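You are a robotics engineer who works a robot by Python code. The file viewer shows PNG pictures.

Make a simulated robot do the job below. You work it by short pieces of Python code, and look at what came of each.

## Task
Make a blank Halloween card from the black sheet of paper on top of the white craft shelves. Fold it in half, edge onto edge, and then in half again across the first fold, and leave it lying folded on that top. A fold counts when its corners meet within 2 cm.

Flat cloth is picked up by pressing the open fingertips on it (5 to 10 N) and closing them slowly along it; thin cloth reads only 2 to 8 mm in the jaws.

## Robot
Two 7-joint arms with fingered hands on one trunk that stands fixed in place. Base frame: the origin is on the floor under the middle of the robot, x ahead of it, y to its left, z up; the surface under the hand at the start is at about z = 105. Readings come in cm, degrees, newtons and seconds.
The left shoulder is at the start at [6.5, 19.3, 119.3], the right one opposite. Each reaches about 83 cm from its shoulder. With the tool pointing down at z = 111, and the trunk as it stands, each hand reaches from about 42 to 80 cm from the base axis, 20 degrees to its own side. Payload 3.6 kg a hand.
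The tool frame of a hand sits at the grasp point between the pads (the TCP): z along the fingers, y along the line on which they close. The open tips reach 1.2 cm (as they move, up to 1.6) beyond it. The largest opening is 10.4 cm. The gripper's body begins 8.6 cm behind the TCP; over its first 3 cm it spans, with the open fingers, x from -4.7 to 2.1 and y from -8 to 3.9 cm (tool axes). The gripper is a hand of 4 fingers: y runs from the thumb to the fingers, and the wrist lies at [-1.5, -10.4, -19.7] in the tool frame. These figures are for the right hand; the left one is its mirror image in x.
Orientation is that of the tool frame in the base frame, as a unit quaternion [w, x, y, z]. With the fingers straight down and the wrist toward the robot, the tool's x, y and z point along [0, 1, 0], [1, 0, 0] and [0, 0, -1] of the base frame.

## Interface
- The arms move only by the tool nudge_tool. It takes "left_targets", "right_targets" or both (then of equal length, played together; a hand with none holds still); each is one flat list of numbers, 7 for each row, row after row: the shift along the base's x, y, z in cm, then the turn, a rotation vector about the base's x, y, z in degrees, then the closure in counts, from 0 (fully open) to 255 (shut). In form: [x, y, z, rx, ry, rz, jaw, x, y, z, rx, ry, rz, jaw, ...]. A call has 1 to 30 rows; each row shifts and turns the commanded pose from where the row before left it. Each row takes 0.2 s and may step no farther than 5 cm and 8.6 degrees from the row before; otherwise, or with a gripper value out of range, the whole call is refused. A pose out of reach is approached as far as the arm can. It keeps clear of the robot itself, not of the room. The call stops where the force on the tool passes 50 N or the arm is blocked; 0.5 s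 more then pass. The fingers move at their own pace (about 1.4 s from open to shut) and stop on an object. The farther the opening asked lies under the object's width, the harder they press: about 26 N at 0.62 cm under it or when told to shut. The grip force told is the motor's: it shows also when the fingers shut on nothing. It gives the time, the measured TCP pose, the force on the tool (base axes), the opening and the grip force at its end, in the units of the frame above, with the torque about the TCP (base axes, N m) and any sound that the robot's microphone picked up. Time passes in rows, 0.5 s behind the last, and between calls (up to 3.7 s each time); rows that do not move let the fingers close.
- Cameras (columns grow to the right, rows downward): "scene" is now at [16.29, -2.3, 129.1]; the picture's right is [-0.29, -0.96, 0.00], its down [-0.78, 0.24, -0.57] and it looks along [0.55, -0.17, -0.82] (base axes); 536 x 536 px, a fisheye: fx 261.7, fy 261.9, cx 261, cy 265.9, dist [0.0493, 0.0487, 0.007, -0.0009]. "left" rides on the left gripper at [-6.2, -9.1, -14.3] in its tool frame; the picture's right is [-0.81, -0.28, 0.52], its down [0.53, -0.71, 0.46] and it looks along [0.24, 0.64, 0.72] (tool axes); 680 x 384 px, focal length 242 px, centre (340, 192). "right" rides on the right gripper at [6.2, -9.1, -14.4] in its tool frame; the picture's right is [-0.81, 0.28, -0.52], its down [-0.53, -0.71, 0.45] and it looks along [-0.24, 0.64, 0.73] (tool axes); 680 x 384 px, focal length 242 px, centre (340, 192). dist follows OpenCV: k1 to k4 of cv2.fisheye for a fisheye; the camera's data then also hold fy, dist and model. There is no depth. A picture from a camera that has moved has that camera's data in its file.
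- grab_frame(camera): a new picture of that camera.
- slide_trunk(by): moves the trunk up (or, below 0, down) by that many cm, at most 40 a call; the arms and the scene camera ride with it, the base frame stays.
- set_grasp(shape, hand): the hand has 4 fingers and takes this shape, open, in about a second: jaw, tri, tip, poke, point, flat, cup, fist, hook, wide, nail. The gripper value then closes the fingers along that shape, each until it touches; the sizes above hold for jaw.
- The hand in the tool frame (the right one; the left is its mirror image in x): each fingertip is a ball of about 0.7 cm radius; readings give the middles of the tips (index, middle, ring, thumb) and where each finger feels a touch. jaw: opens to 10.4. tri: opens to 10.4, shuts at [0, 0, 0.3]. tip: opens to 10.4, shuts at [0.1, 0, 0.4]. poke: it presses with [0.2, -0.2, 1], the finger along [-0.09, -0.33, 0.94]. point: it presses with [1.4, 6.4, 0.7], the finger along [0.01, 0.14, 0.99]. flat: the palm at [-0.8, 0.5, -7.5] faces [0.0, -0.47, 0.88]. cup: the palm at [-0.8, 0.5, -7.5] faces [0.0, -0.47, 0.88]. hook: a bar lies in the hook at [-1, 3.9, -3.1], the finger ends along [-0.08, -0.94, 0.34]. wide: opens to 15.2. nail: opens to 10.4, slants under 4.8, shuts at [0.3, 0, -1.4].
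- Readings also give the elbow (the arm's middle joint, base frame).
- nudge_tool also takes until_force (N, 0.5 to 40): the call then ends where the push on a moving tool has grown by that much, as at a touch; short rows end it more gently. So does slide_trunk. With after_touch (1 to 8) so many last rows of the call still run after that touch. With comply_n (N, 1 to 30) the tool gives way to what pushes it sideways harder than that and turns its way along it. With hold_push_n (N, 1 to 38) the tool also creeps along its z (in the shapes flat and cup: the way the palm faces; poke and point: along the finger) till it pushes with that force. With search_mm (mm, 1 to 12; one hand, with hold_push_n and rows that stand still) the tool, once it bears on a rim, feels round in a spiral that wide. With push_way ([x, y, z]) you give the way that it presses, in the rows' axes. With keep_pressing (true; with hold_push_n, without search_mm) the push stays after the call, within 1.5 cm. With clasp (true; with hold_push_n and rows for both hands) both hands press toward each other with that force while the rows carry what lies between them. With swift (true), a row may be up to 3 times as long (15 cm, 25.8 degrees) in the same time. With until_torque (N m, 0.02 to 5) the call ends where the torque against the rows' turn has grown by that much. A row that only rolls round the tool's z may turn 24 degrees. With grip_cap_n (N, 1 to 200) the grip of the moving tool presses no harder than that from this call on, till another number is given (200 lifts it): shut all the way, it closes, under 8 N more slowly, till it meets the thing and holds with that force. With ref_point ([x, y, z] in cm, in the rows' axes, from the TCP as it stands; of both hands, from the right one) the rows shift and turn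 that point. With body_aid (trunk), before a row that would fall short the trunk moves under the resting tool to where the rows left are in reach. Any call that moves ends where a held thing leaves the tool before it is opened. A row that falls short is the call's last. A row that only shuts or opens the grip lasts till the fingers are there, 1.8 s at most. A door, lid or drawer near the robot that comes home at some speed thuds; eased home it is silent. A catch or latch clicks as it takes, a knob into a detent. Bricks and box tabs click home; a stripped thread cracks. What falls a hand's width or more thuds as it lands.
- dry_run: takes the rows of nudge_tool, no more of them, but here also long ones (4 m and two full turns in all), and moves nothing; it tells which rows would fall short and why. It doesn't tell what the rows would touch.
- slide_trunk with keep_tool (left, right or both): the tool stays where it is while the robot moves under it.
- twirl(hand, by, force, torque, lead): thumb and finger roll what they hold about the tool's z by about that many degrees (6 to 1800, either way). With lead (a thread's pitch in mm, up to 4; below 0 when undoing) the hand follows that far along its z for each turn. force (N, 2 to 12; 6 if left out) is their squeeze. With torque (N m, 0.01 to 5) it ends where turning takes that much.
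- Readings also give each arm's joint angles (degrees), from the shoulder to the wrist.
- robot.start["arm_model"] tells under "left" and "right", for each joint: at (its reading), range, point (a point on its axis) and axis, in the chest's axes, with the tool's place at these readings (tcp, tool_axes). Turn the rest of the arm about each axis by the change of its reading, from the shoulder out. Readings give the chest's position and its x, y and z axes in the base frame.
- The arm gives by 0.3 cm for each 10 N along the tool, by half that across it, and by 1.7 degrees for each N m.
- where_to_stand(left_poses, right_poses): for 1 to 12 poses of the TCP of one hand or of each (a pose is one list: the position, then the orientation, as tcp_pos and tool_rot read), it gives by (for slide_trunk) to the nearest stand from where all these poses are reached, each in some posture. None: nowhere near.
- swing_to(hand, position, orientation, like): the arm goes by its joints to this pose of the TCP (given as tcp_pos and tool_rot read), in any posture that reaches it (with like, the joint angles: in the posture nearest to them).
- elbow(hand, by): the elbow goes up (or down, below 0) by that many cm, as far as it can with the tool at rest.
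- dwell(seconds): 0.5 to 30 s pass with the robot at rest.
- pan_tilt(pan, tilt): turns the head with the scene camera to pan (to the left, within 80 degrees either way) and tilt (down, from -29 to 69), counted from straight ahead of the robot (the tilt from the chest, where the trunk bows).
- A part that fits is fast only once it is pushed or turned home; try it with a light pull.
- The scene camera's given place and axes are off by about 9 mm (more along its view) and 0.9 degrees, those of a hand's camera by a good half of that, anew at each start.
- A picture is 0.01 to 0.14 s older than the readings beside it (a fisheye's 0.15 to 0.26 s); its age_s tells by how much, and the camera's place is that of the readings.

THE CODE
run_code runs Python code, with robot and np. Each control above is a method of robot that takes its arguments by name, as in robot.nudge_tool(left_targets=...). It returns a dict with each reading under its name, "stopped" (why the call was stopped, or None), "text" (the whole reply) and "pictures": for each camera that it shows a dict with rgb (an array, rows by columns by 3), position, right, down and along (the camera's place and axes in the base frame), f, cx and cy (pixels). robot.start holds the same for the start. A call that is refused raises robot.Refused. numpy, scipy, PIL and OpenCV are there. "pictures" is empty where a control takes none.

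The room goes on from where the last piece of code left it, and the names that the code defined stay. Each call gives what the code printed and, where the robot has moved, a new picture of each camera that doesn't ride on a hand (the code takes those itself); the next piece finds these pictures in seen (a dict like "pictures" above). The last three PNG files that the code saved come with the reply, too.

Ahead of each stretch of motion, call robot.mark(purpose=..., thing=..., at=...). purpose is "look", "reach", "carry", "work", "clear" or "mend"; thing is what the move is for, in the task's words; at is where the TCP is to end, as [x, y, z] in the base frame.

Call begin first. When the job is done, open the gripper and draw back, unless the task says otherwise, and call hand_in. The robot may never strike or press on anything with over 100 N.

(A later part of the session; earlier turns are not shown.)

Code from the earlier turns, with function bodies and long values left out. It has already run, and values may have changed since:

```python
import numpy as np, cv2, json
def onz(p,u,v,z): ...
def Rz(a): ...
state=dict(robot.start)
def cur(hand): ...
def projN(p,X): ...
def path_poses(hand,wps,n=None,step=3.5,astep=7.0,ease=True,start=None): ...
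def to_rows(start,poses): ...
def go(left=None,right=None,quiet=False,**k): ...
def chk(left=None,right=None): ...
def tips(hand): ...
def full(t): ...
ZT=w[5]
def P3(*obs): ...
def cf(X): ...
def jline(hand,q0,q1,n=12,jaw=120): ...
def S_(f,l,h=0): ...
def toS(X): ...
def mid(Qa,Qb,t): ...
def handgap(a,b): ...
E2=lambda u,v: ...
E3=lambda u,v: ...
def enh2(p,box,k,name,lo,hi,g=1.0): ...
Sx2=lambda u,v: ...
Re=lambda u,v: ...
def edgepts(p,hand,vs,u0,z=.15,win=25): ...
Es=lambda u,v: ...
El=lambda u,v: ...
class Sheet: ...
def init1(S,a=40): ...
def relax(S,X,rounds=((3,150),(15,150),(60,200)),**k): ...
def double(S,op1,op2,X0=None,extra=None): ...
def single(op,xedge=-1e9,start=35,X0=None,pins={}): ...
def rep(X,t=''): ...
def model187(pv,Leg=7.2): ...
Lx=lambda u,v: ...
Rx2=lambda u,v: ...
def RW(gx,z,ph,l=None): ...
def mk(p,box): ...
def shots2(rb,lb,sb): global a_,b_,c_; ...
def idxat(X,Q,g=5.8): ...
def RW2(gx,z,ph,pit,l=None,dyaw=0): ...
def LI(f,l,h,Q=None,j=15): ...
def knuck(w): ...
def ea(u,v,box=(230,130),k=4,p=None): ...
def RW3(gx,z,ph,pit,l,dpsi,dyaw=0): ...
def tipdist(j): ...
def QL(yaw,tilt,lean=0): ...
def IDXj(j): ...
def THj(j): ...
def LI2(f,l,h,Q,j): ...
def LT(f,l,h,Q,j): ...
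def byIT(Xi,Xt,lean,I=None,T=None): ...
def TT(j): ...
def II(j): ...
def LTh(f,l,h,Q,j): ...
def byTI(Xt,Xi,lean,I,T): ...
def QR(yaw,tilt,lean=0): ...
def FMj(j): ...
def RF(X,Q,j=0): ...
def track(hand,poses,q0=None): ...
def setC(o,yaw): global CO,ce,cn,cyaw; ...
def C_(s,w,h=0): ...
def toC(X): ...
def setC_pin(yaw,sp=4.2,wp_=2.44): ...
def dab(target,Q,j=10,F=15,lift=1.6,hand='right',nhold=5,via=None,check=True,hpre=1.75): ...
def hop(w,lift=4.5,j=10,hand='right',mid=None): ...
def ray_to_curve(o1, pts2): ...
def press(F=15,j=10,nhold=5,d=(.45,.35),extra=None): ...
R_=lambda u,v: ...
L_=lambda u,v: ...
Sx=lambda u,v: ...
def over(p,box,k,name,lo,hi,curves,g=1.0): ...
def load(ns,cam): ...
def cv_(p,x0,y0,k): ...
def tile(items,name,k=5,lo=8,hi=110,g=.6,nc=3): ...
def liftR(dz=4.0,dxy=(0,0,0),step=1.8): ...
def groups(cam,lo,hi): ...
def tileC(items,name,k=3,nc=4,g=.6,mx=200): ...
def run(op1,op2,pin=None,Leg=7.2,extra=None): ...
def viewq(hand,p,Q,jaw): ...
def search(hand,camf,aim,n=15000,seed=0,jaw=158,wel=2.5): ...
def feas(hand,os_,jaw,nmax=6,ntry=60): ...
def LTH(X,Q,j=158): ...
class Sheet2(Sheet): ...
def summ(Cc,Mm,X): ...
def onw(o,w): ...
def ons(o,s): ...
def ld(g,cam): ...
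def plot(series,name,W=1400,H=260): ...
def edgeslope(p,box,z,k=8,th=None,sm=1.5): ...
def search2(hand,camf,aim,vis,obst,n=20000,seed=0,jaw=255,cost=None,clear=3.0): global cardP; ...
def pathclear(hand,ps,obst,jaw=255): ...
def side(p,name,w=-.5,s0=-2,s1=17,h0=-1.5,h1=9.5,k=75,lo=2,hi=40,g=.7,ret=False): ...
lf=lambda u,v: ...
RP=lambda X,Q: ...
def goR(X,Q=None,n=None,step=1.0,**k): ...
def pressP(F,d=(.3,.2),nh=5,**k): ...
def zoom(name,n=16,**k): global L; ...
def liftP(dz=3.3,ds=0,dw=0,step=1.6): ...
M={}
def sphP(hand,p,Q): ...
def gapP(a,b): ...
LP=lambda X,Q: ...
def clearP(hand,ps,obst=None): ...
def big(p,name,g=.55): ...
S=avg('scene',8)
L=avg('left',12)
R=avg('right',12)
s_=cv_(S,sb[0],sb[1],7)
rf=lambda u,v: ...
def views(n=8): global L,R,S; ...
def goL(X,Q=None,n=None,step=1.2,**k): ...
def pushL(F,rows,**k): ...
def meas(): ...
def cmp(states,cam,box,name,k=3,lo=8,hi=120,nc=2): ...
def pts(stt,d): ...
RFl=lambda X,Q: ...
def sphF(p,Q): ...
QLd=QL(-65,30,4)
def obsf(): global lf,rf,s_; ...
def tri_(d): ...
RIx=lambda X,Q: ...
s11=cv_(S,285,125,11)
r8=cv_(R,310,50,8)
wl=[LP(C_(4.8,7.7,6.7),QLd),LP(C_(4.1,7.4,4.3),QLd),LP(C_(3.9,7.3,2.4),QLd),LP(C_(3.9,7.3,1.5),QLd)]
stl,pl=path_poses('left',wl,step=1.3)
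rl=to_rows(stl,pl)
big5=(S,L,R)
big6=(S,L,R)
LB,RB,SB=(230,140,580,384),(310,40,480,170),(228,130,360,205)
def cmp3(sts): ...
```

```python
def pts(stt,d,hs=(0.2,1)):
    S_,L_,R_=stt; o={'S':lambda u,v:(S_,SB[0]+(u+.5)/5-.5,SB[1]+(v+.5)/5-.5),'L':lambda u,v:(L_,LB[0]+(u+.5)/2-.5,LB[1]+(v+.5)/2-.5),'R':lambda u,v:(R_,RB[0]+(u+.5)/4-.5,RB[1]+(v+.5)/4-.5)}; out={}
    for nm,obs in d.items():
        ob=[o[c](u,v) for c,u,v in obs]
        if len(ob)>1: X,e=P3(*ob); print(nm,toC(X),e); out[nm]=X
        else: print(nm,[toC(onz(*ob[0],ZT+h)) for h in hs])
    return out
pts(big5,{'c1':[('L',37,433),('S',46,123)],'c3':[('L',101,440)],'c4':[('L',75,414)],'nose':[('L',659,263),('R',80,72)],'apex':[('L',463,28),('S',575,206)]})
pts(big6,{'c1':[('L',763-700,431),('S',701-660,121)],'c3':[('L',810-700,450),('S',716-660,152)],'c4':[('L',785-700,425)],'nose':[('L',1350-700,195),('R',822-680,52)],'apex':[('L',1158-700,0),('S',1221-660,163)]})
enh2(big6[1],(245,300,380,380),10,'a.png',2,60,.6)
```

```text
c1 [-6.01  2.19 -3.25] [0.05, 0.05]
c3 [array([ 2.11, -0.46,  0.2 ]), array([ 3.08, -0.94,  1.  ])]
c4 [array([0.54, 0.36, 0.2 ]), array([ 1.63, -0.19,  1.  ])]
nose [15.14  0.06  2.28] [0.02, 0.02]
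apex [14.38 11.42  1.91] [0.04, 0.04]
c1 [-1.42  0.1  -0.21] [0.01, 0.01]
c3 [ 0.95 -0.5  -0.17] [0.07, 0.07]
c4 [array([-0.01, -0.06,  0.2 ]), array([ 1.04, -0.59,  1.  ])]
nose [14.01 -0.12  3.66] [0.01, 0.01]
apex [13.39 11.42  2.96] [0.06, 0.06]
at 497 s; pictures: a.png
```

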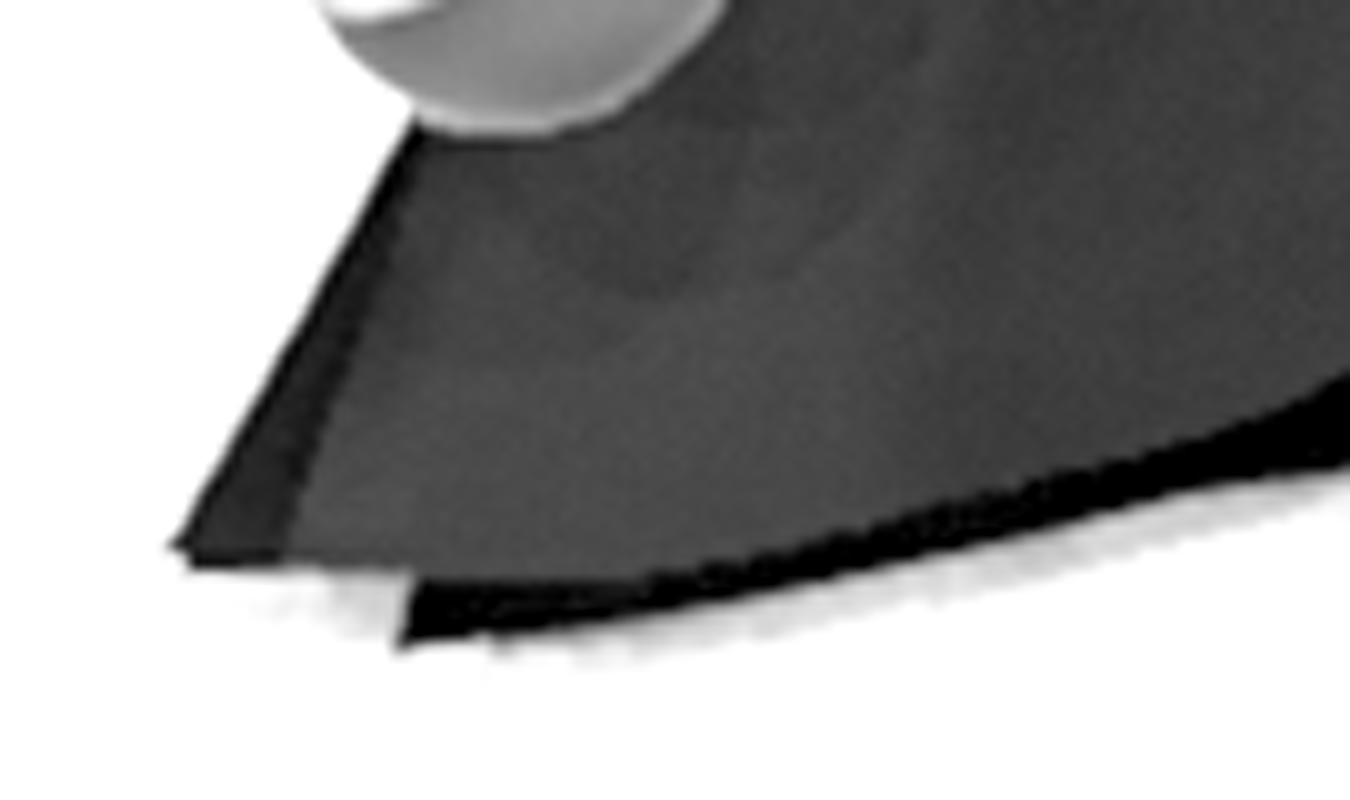

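```python
for st_,uv in ((big5,(37,433)),(big6,(63,431))): pts(st_,{'c1':[('L',)+uv]},hs=(.2,.6))
d=ce-.06*cn
pushL(4,[d*x for x in (.25,.45,.5,.4)]+[[0,0,0]]*2); print([toC(x) for x in tips('right')],state['left_mean force'],state['right_mean force'])
views(); big7=(S,L,R); LB=(230,120,580,384); cmp3([big6,big7])
```

```text
c1 [array([-0.82, -0.07,  0.2 ]), array([-0.22, -0.33,  0.6 ])]
c1 [array([-0.85, -0.16,  0.2 ]), array([-0.29, -0.42,  0.6 ])]
498.3 None FL [-2.1, 0.1, 3.2] FR [1.0, 1.5, 7.4] L [1.92 7.28 1.02] R [10.27 10.77  0.84]
[array([10.27, 10.77,  0.84]), array([ 7.82, 10.27,  0.98]), array([ 5.91, 11.73,  1.25]), array([14.4 , 14.22,  1.53])] [-2.01, -0.45, 4.31] [1.12, 0.01, 7.51]
at 498 s; pictures: scene, l.png, r.png, s.png
```

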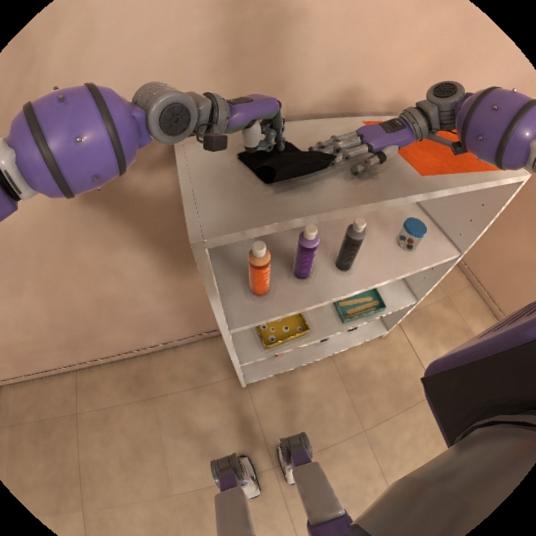

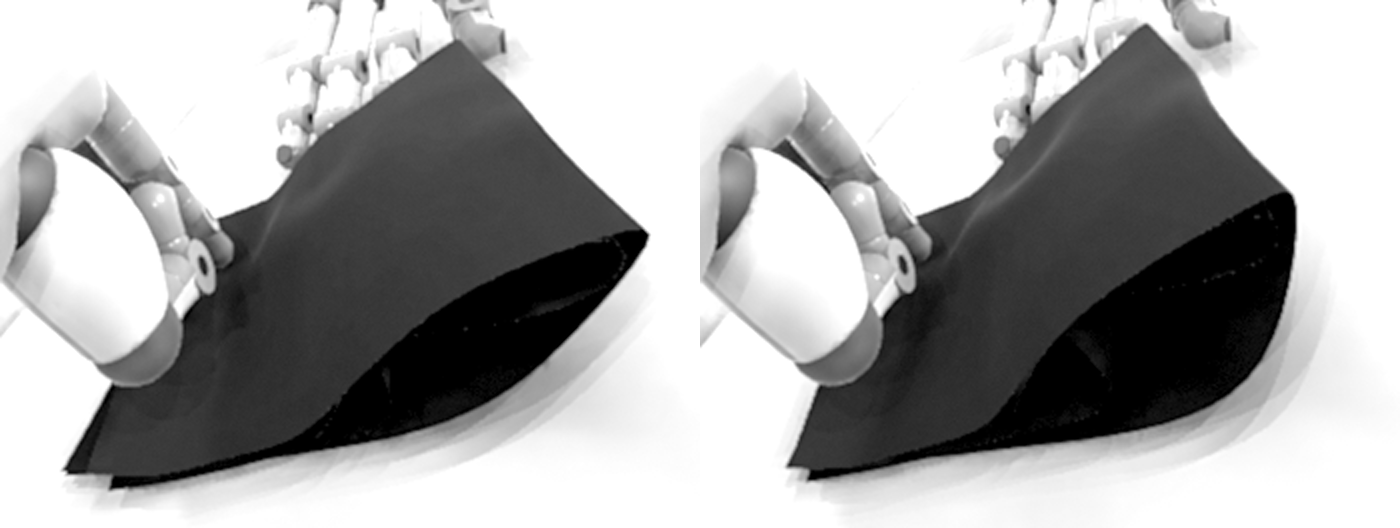

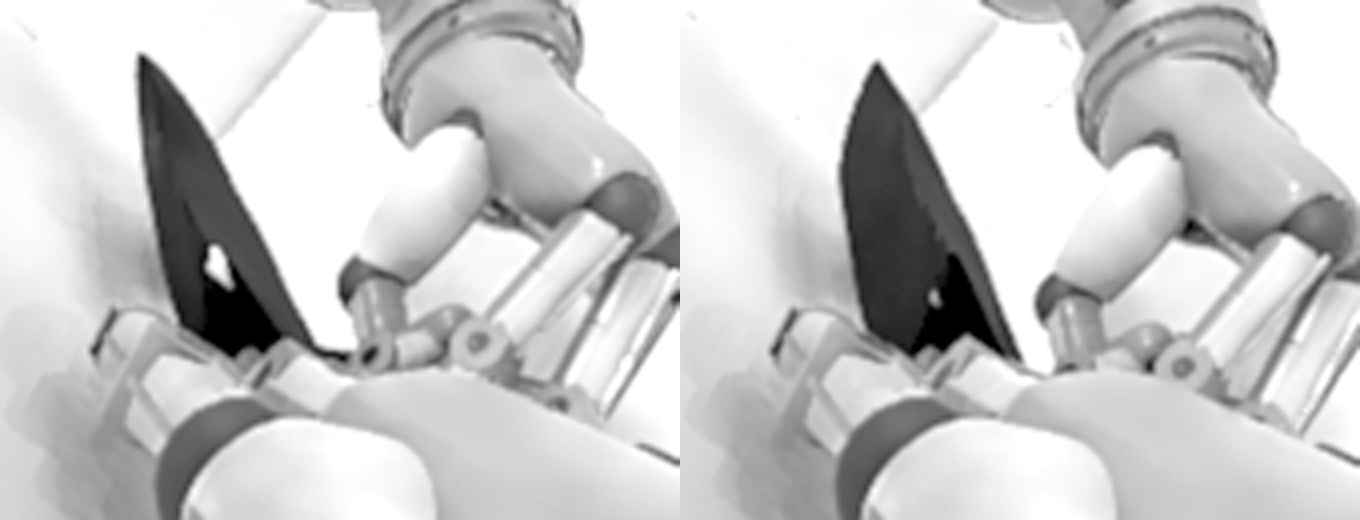

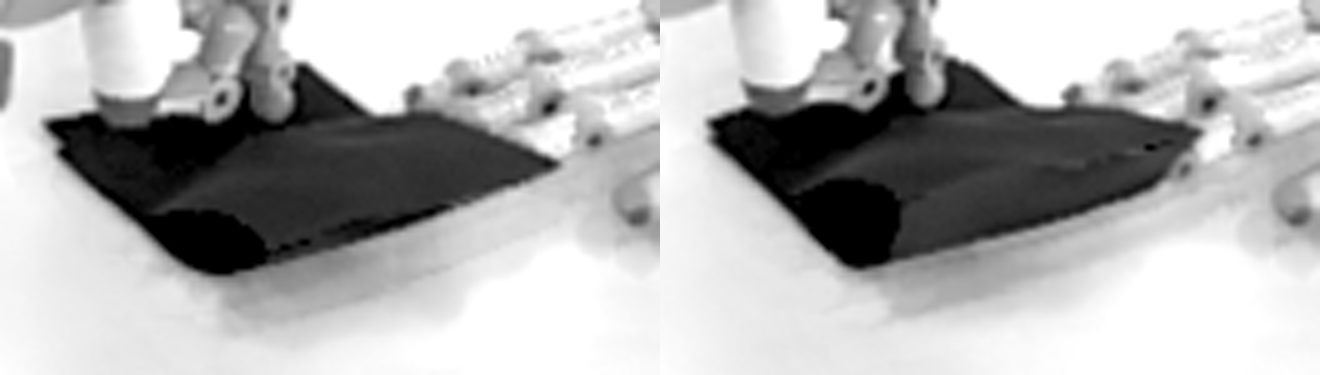

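```python
print(state['left_fingertips'][0],toC(cur('left')[0]))
pts(big7,{'c3':[('L',803-700,482)],'c4':[('L',787-700,466)],'nose':[('L',1290-700,195),('R',878-680,60)],'apex':[('L',1146-700,24),('S',1203-660,130)],'tfr':[('S',958-660,60)]})
enh2(L,(255,310,375,380),10,'a.png',2,60,.6); enh2(S,(228,135,345,190),11,'s.png',8,90,.6); side(L,'x1.png',w=-.2,lo=0,hi=50,g=.5,h1=7,s1=16)
```

```text
[-0.18, 0.09, 0.25] [1.78 7.04 1.18]
c3 [array([ 0.16, -0.54,  0.2 ]), array([ 1.12, -1.03,  1.  ])]
c4 [array([-0.76, -0.06,  0.2 ]), array([ 0.27, -0.58,  1.  ])]
nose [12.75  0.09  4.51] [0.03, 0.03]
apex [12.47 11.25  3.76] [0.09, 0.09]
tfr [array([-0.16, 10.49,  0.2 ]), array([1.1 , 9.61, 1.  ])]
at 498 s; pictures: a.png, s.png, x1.png
```

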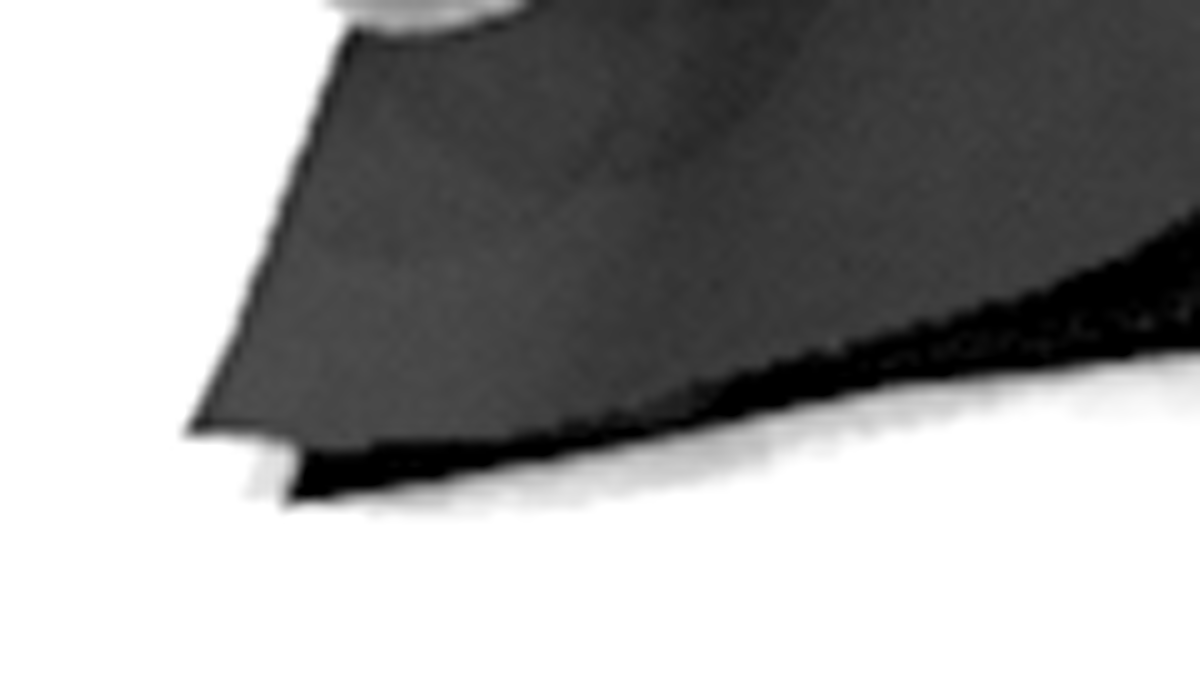

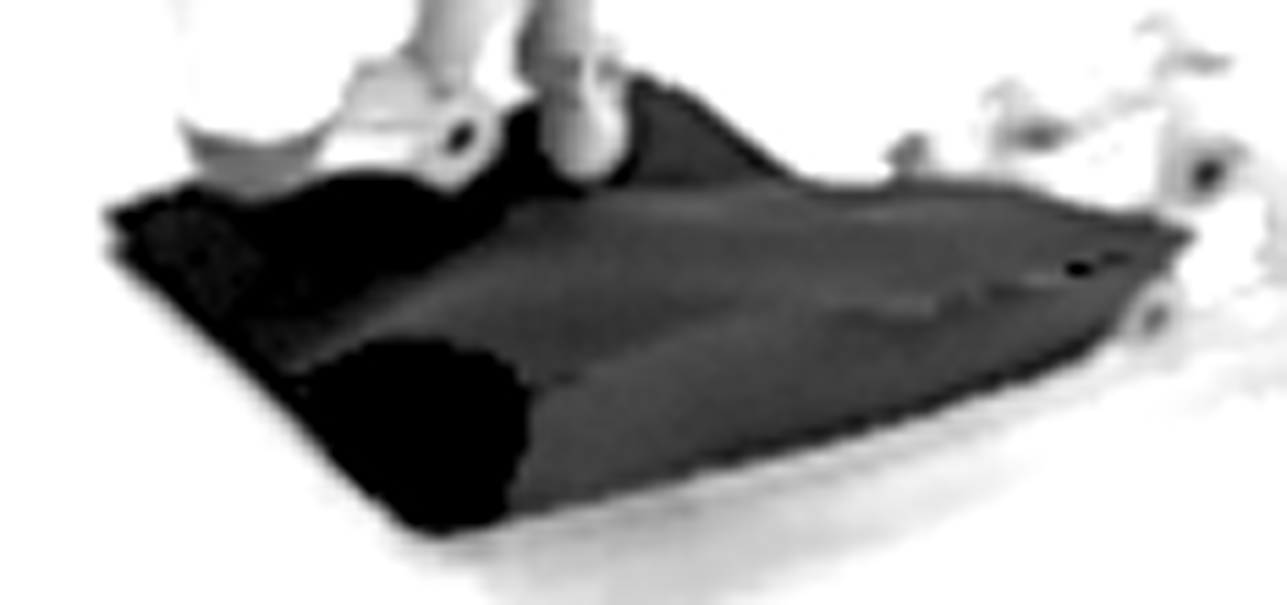

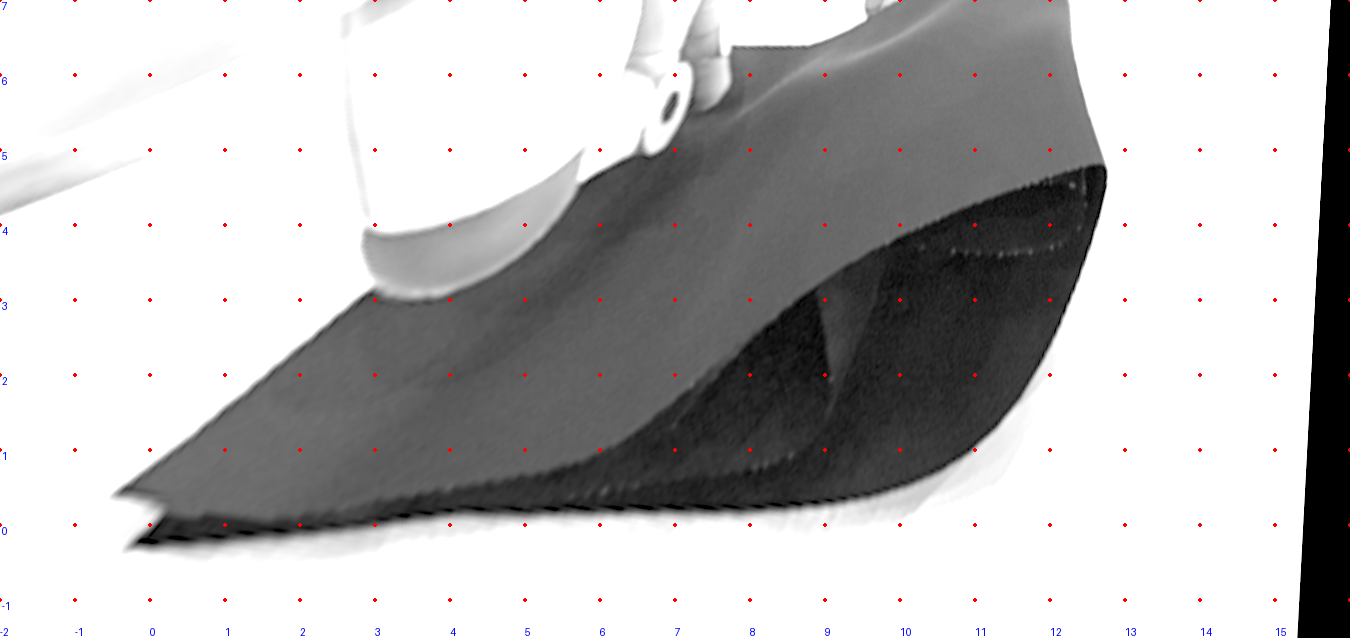

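```python
d=ce-.12*cn
pushL(4,[d*x for x in (.25,.45,.45,.3)]+[[0,0,0]]*3); print([toC(x) for x in tips('right')],state['left_mean force'],state['right_mean force'])
views(); big8=(S,L,R); cmp3([big7,big8]); enh2(L,(255,300,385,380),10,'r.png',2,60,.6)
```

```text
499.1 None FL [-1.6, -0.2, 3.8] FR [1.4, 0.7, 7.5] L [1.91 7.3  1.02] R [10.24 10.81  0.85]
[array([10.24, 10.81,  0.85]), array([ 7.79, 10.28,  0.8 ]), array([ 5.89, 11.77,  1.25]), array([14.39, 14.24,  1.53])] [-2.01, -0.45, 4.31] [1.12, 0.01, 7.51]
at 499 s; pictures: scene, l.png, s.png, r.png
```

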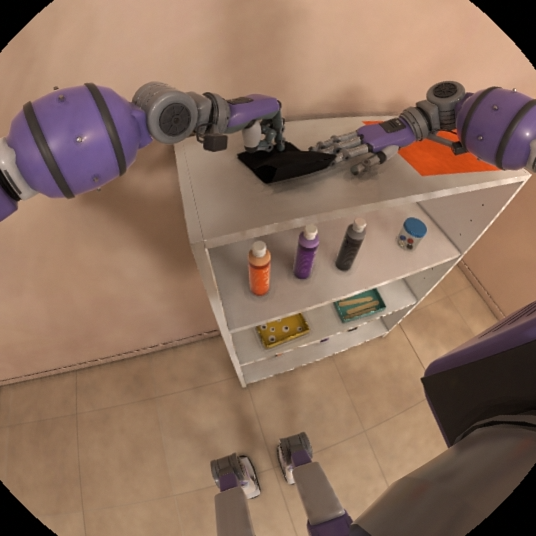

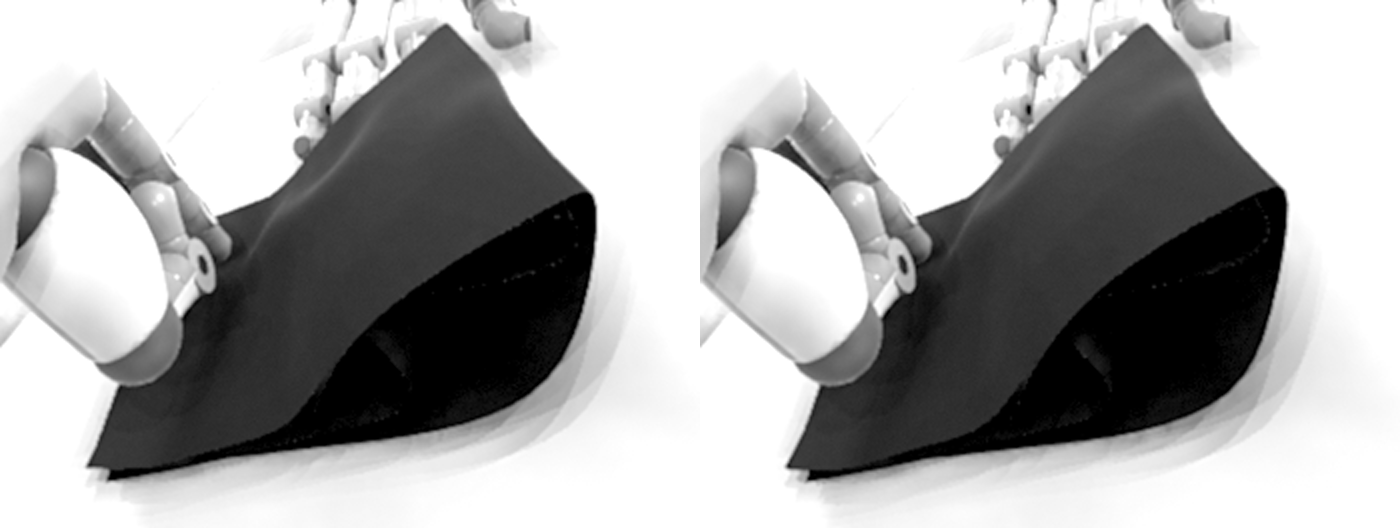

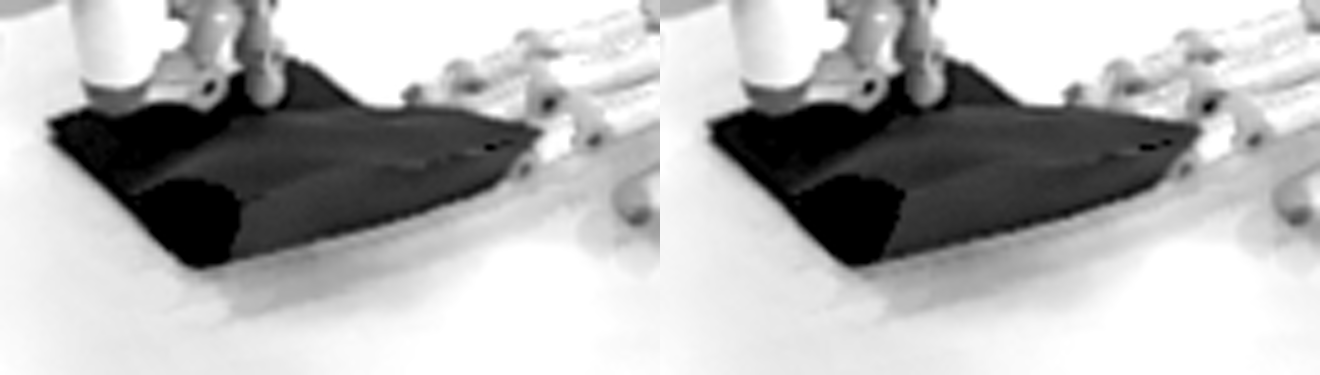

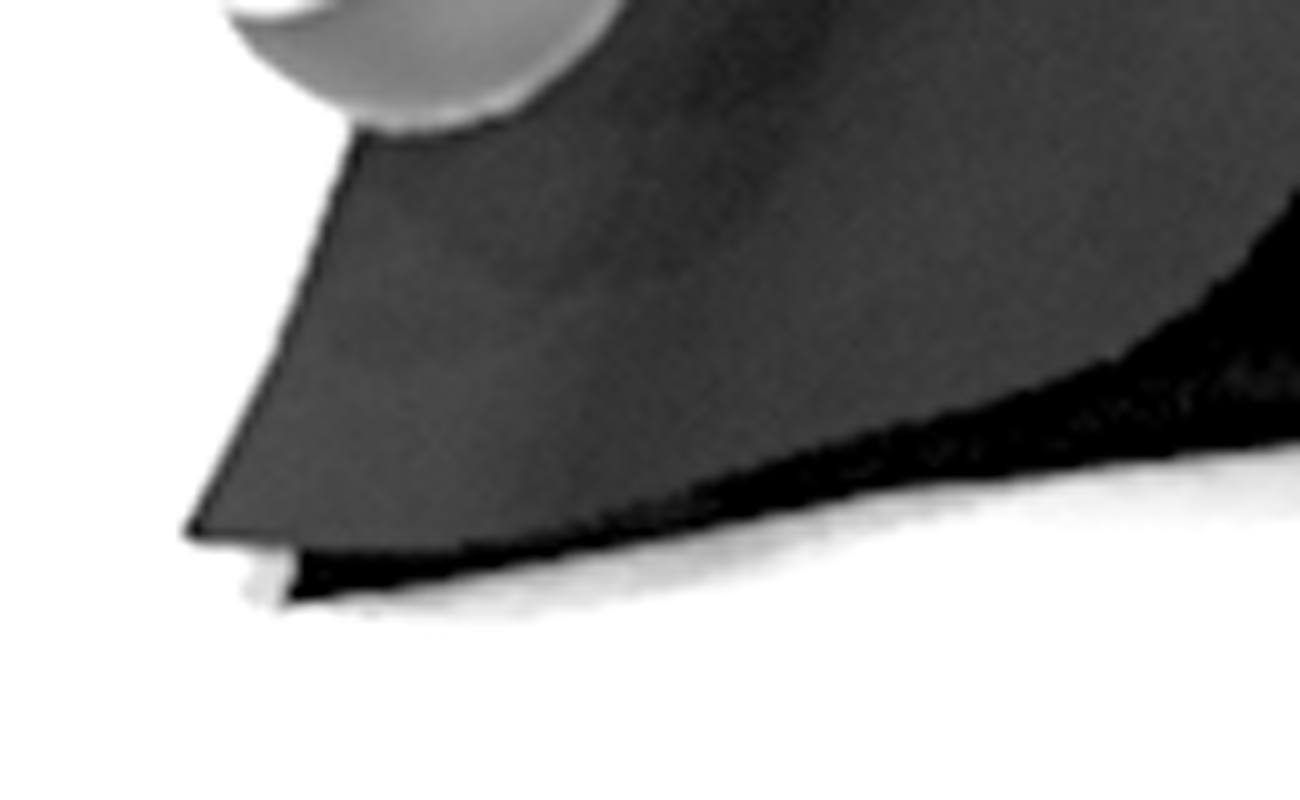

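```python
print(state['text'])
```

```text
time: 499.1
left_tcp_pos: [56.78, -18.39, 105.95]
left_tool_rot: [0.26, 0.941, 0.217, 0.024]
left_contact_force: [-1.6, -0.2, 3.8]
left_still pressing with: 4
left_ft_torque: [-0.04, 0.0, 0.0]
left_finger_gap: 0.0
left_grip_force: 0.1
left_shape: poke
left_fingertips: [[-0.18, 0.09, 0.25], [0.83, -0.29, -4.66], [2.46, -0.65, -5.53], [-0.59, -0.36, -4.04]]
left_joint angles: [116.1, 16.0, -93.7, 83.6, -91.8, 19.3, -173.1]
left_elbow: [37.08, 24.84, 119.35]
left hand out of reach, approached as far as the arm can: row 1 (row 1: joint 7 at its end (1 is at the shoulder); short by 0.2 cm and 0.0 degrees)
right_tcp_pos: [50.16, -32.2, 100.53]
right_tool_rot: [0.053, 0.032, 0.987, 0.15]
right_contact_force: [1.4, 0.7, 7.5]
right_still pressing with: 8
right_ft_torque: [0.64, 0.06, -0.08]
right_finger_gap: 0.0
right_grip_force: 0.1
right_shape: flat
right_fingertips: [[1.13, 9.55, -2.46], [-1.07, 10.59, -1.86], [-3.34, 9.79, -2.36], [4.1, 5.61, -4.72]]
right_joint angles: [-59.6, 110.8, 77.4, 74.2, 149.3, -75.1, -95.4]
right_elbow: [20.21, -47.55, 119.68]
left joints allow a turn about the tool's z of: [0.0, 0.0]
trunk travel left (down, up): [-42.5, 11.1]
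chest position: [4.51, 0.01, 120.25]
chest axes: [[0.9, -0.0001, -0.436], [0.0, 1.0, -0.0003], [0.436, 0.0002, 0.9]]
head pan, tilt: [-16.8, 54.9]
at 499 s; pictures: none, as the robot has not moved
```

```python
p,Q0=cur('left'); FTL=np.array(state['left_fingertips'][0]); X0=tips('left')[0]
Q1=Rz(14)@Q0
ps=[LP(X0+d*a,Rz(b)@Q0) for a,b in ((.1,4),(.4,8),(.8,11),(1.2,13),(1.45,14))]
rows=to_rows((p,Q0),ps); print(full(chk(left=rows)),track('left',[x[:2] for x in ps])[-1])
```

```text
every row is in reach (array([ 109.,   15.,  -83.,   89., -132.,   34., -137.]), np.float64(0.0))
at 499 s; pictures: scene
```

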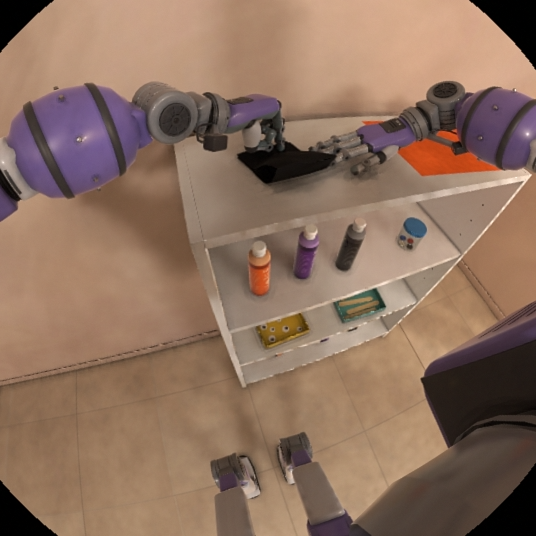

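```python
r=go(left=rows+[[0]*7]*2,hold_push_n=4,push_way=[0,0,-1],keep_pressing=True); print(toC(tips('left')[0]),state['left_mean force'],[toC(x) for x in tips('right')])
views(); big8=(S,L,R); side(L,'s.png',w=-.2,lo=0,hi=50,g=.5,h1=7,s0=-4,s1=15); enh2(S,(228,130,345,190),11,'r.png',8,90,.6)
```

```text
t 500.9 stopped None
  left [58.21, -18.5, 105.89] [0.258, 0.907, 0.327, 0.056] F [-2.7, 0.2, 5.3] gap 0.0 0.0 q [111.4, 15.2, -87.5, 89.0, -133.2, 31.1, -133.1]
   > left_mean force: [-2.18, -0.09, 4.8]
   > right_mean force: [1.15, -0.01, 7.17]
   > left joints allow a turn about the tool's z of: [10.0, -130.0]
[0.47 7.71 0.96] [-2.18, -0.09, 4.8] [array([10.24, 10.81,  0.86]), array([ 7.82, 10.28,  0.97]), array([ 5.89, 11.78,  1.25]), array([14.39, 14.23,  1.55])]
at 501 s; pictures: scene, l.png, s.png, r.png
```

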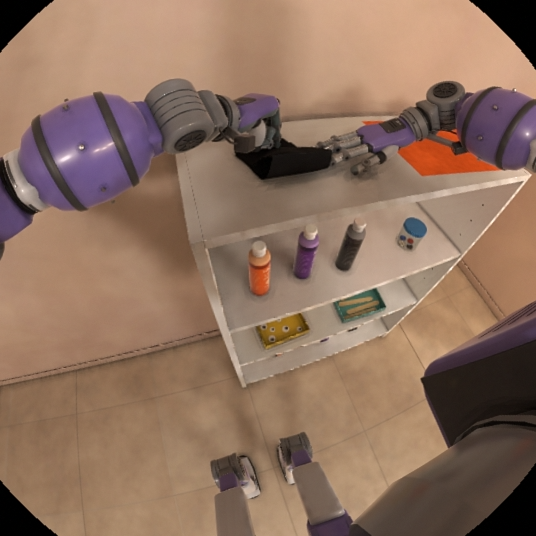

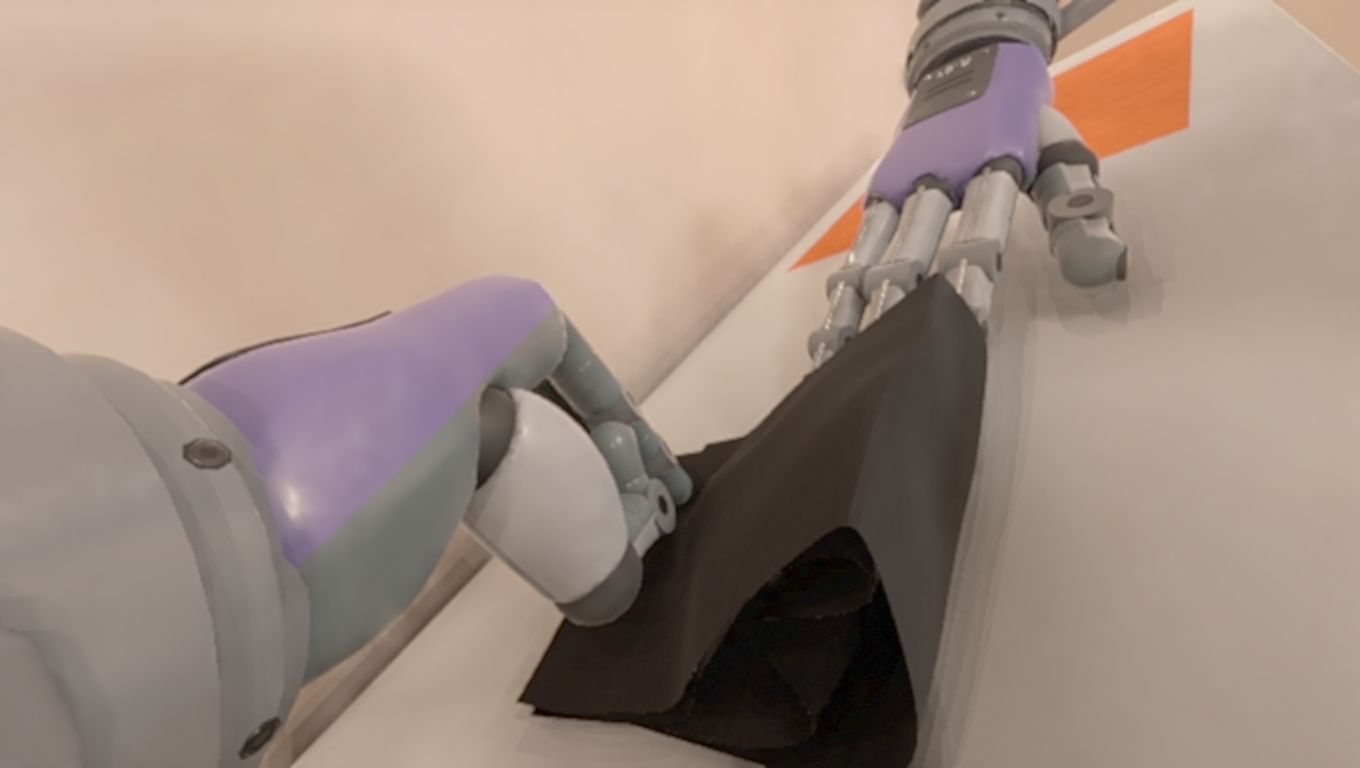

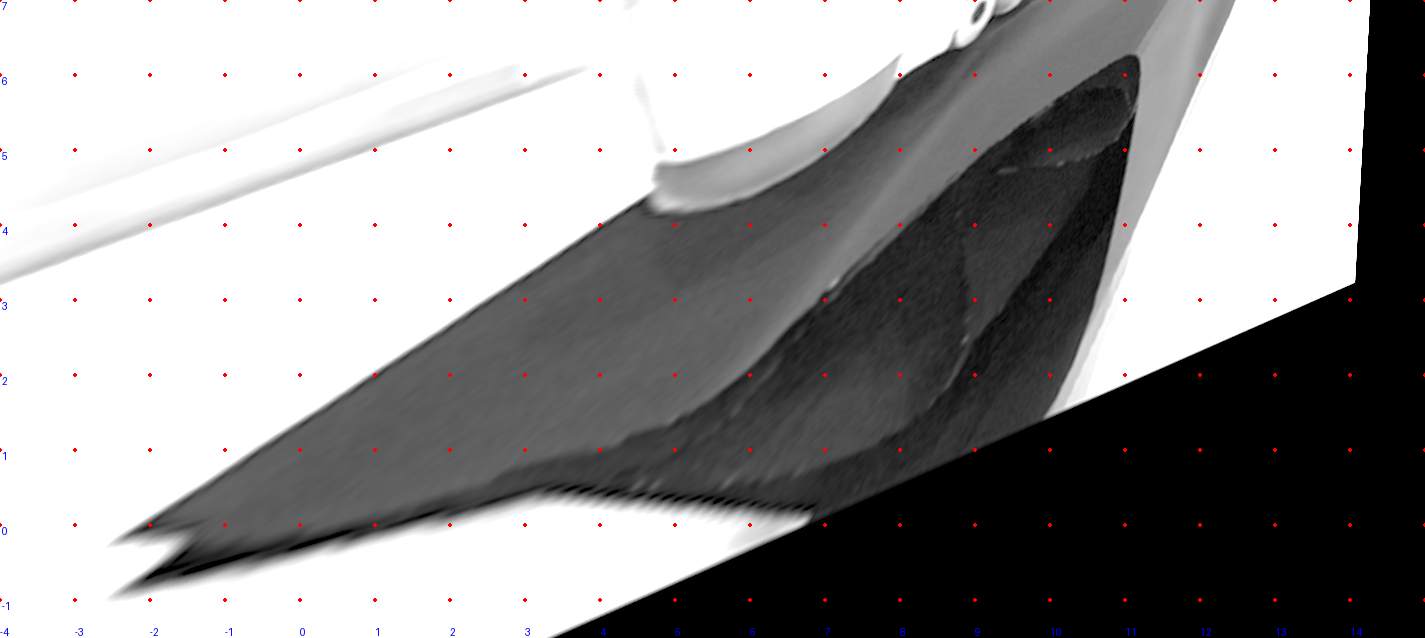

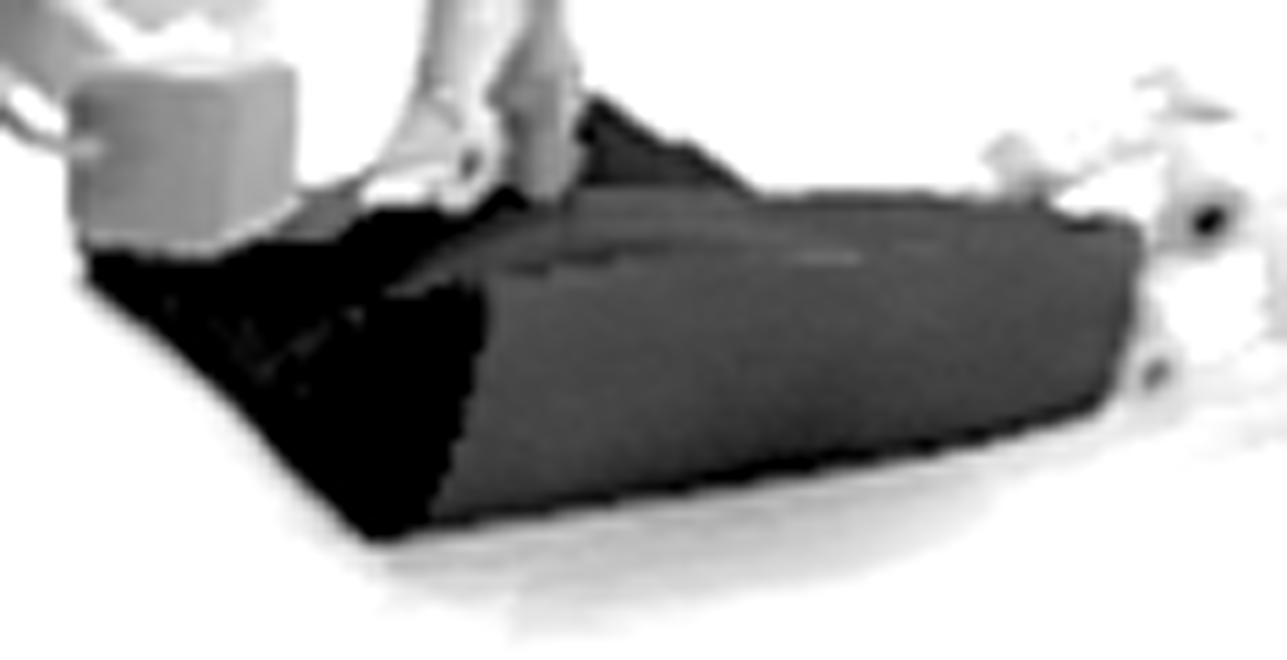

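```python
obsf(); s11=cv_(S,228,130,11)
tri_({'nose':(lf(850,526),s11(478,280)),'apex':(lf(940,273),s11(1142,232))})
for nm,ob in (('c3',lf(533,714)),('c4',lf(518,701)),('lower edge',lf(640,725)),('lower edge',lf(760,765)),('tfr S',s11(594,92)),('lfr S',s11(690,140)),('lfr L',lf(710,444)),('ridge L',lf(685,455)),('lower ridge L',lf(745,436))):
    print(nm,[toC(onz(*ob,ZT+h)) for h in (.2,.7,1.2)])
enh2(L,(250,200,480,384),6,'a.png',2,70,.55); enh2(R,(310,40,480,170),6,'x1.png',4,120,.55)
```

```text
nose [ 46.5  -13.45 110.55] [10.88  0.2   5.78] [0.06, 0.06]
apex [ 48.67 -24.59 108.58] [10.94 11.54  3.8 ] [0.12, 0.12]
c3 [array([-0.75, -0.54,  0.2 ]), array([-0.02, -0.7 ,  0.7 ]), array([ 0.71, -0.85,  1.2 ])]
c4 [array([-1.79, -0.34,  0.2 ]), array([-1.  , -0.51,  0.7 ]), array([-0.21, -0.67,  1.2 ])]
lower edge [array([ 3.33, -0.12,  0.2 ]), array([ 3.85, -0.3 ,  0.7 ]), array([ 4.37, -0.48,  1.2 ])]
lower edge [array([ 6.74, -0.24,  0.2 ]), array([ 7.08, -0.42,  0.7 ]), array([ 7.42, -0.59,  1.2 ])]
tfr S [array([-1.99, 10.36,  0.2 ]), array([-1.17,  9.81,  0.7 ]), array([-0.34,  9.26,  1.2 ])]
lfr S [array([ 0.35, 10.87,  0.2 ]), array([ 1.13, 10.31,  0.7 ]), array([1.91, 9.75, 1.2 ])]
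lfr L [array([ 0.19, 11.07,  0.2 ]), array([ 0.87, 10.3 ,  0.7 ]), array([1.56, 9.53, 1.2 ])]
ridge L [array([-1.05, 10.62,  0.2 ]), array([-0.3 ,  9.88,  0.7 ]), array([0.45, 9.14, 1.2 ])]
lower ridge L [array([ 2.06, 11.09,  0.2 ]), array([ 2.64, 10.32,  0.7 ]), array([3.23, 9.55, 1.2 ])]
at 501 s; pictures: a.png, x1.png
```

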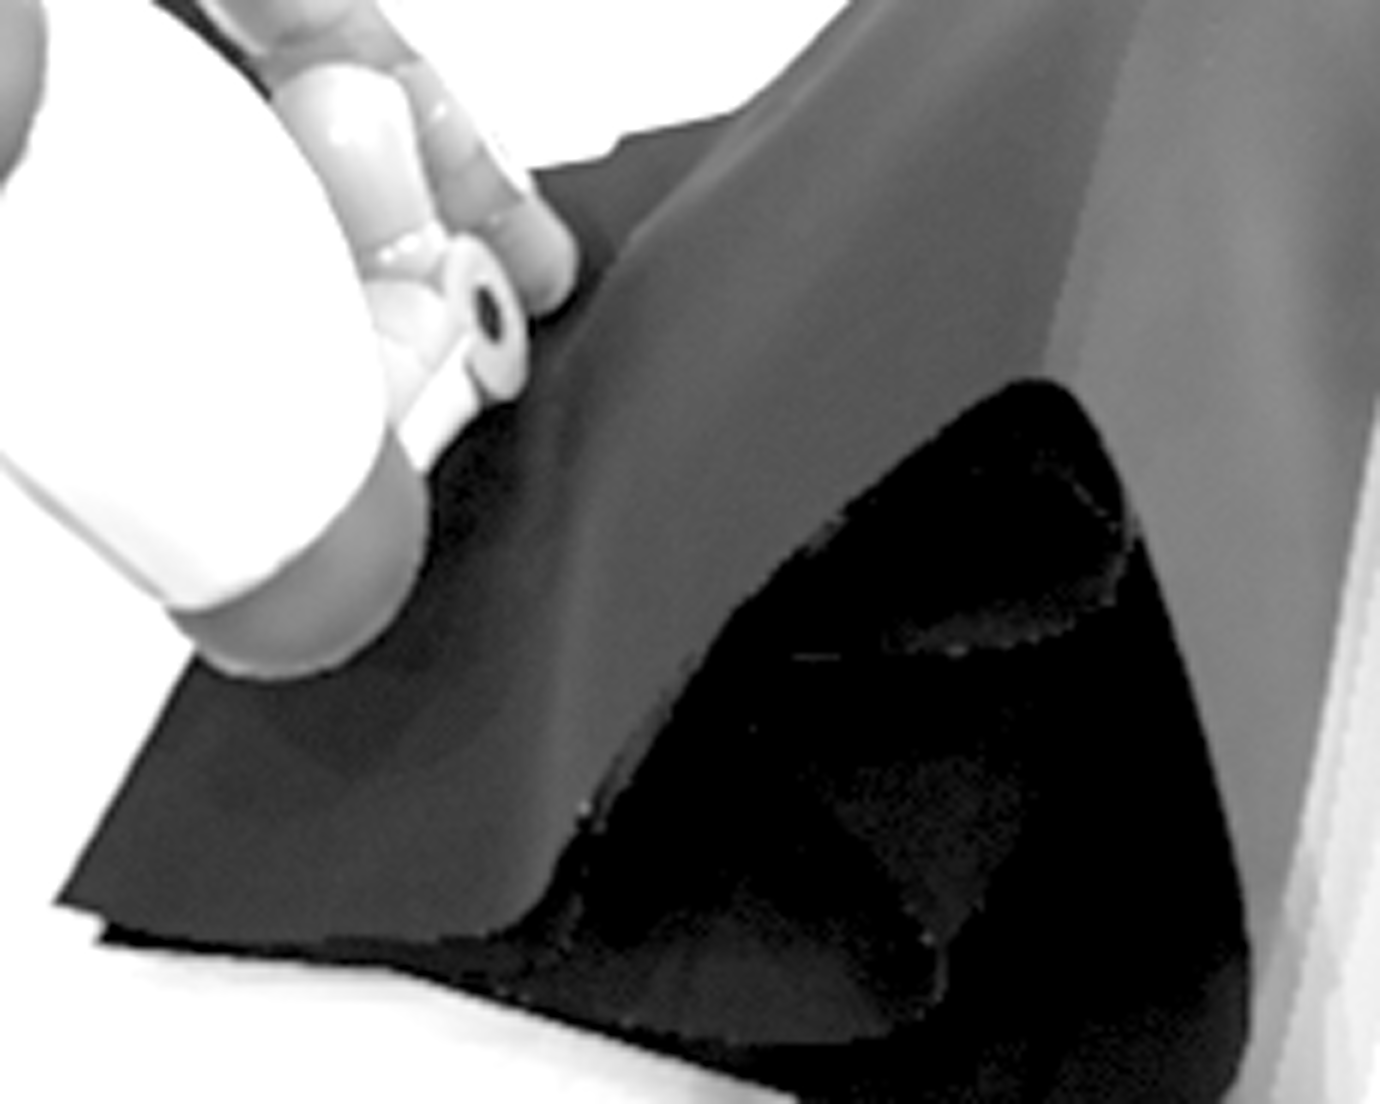

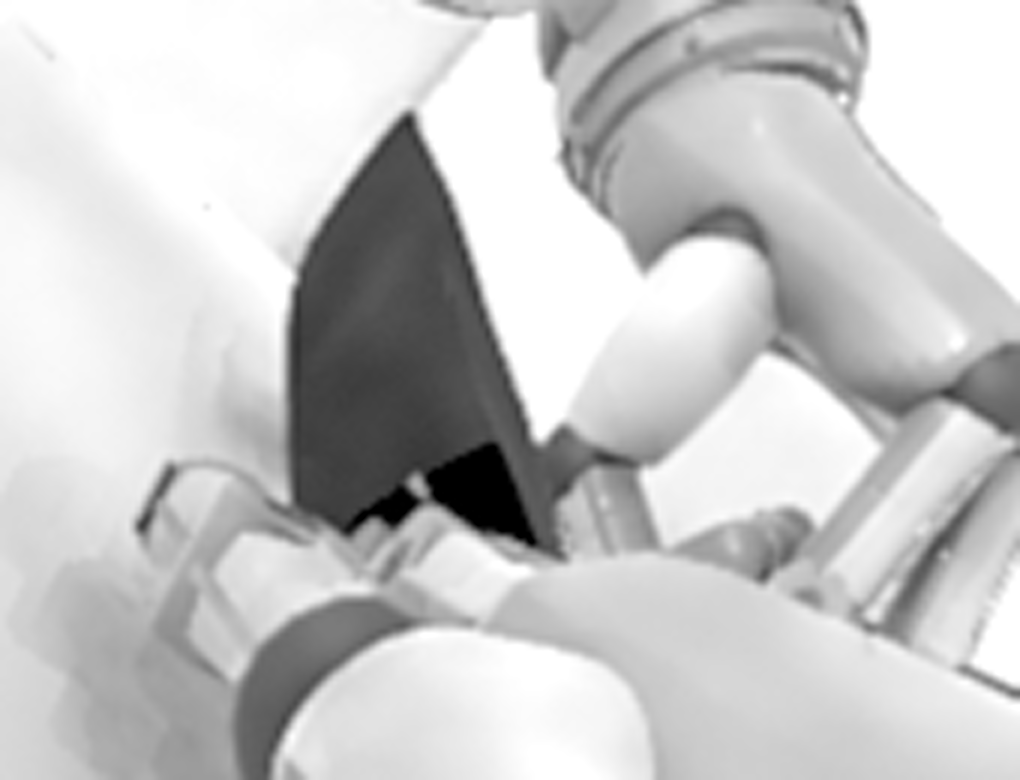

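```python
d=-ce*.6-cn*.3
pushL(2.2,[[0,0,.03],d*.3,d*.4,d*.3,[0,0,0]]); 
pushL(14,[[0,0,-.12],[0,0,-.1]]+[[0,0,0]]*3); print(state['left_fingertips'][0])
views(); obsf(); enh2(L,(250,130,520,384),5,'l.png',2,80,.55); enh2(S,(228,130,345,190),11,'s.png',8,90,.6); enh2(R,(310,40,480,170),5,'r.png',4,120,.55)
```

```text
502.5 None FL [0.7, -1.0, 1.4] FR [1.0, -0.4, 7.9] L [0.94 7.95 1.  ] R [10.37 10.61  0.69]
504.0 None FL [1.2, -1.6, 14.0] FR [-0.4, -2.1, 6.6] L [1.56 7.45 0.76] R [10.57 10.69  0.76]
[-0.3, -0.66, 0.05]
at 504 s; pictures: scene, l.png, s.png, r.png
```

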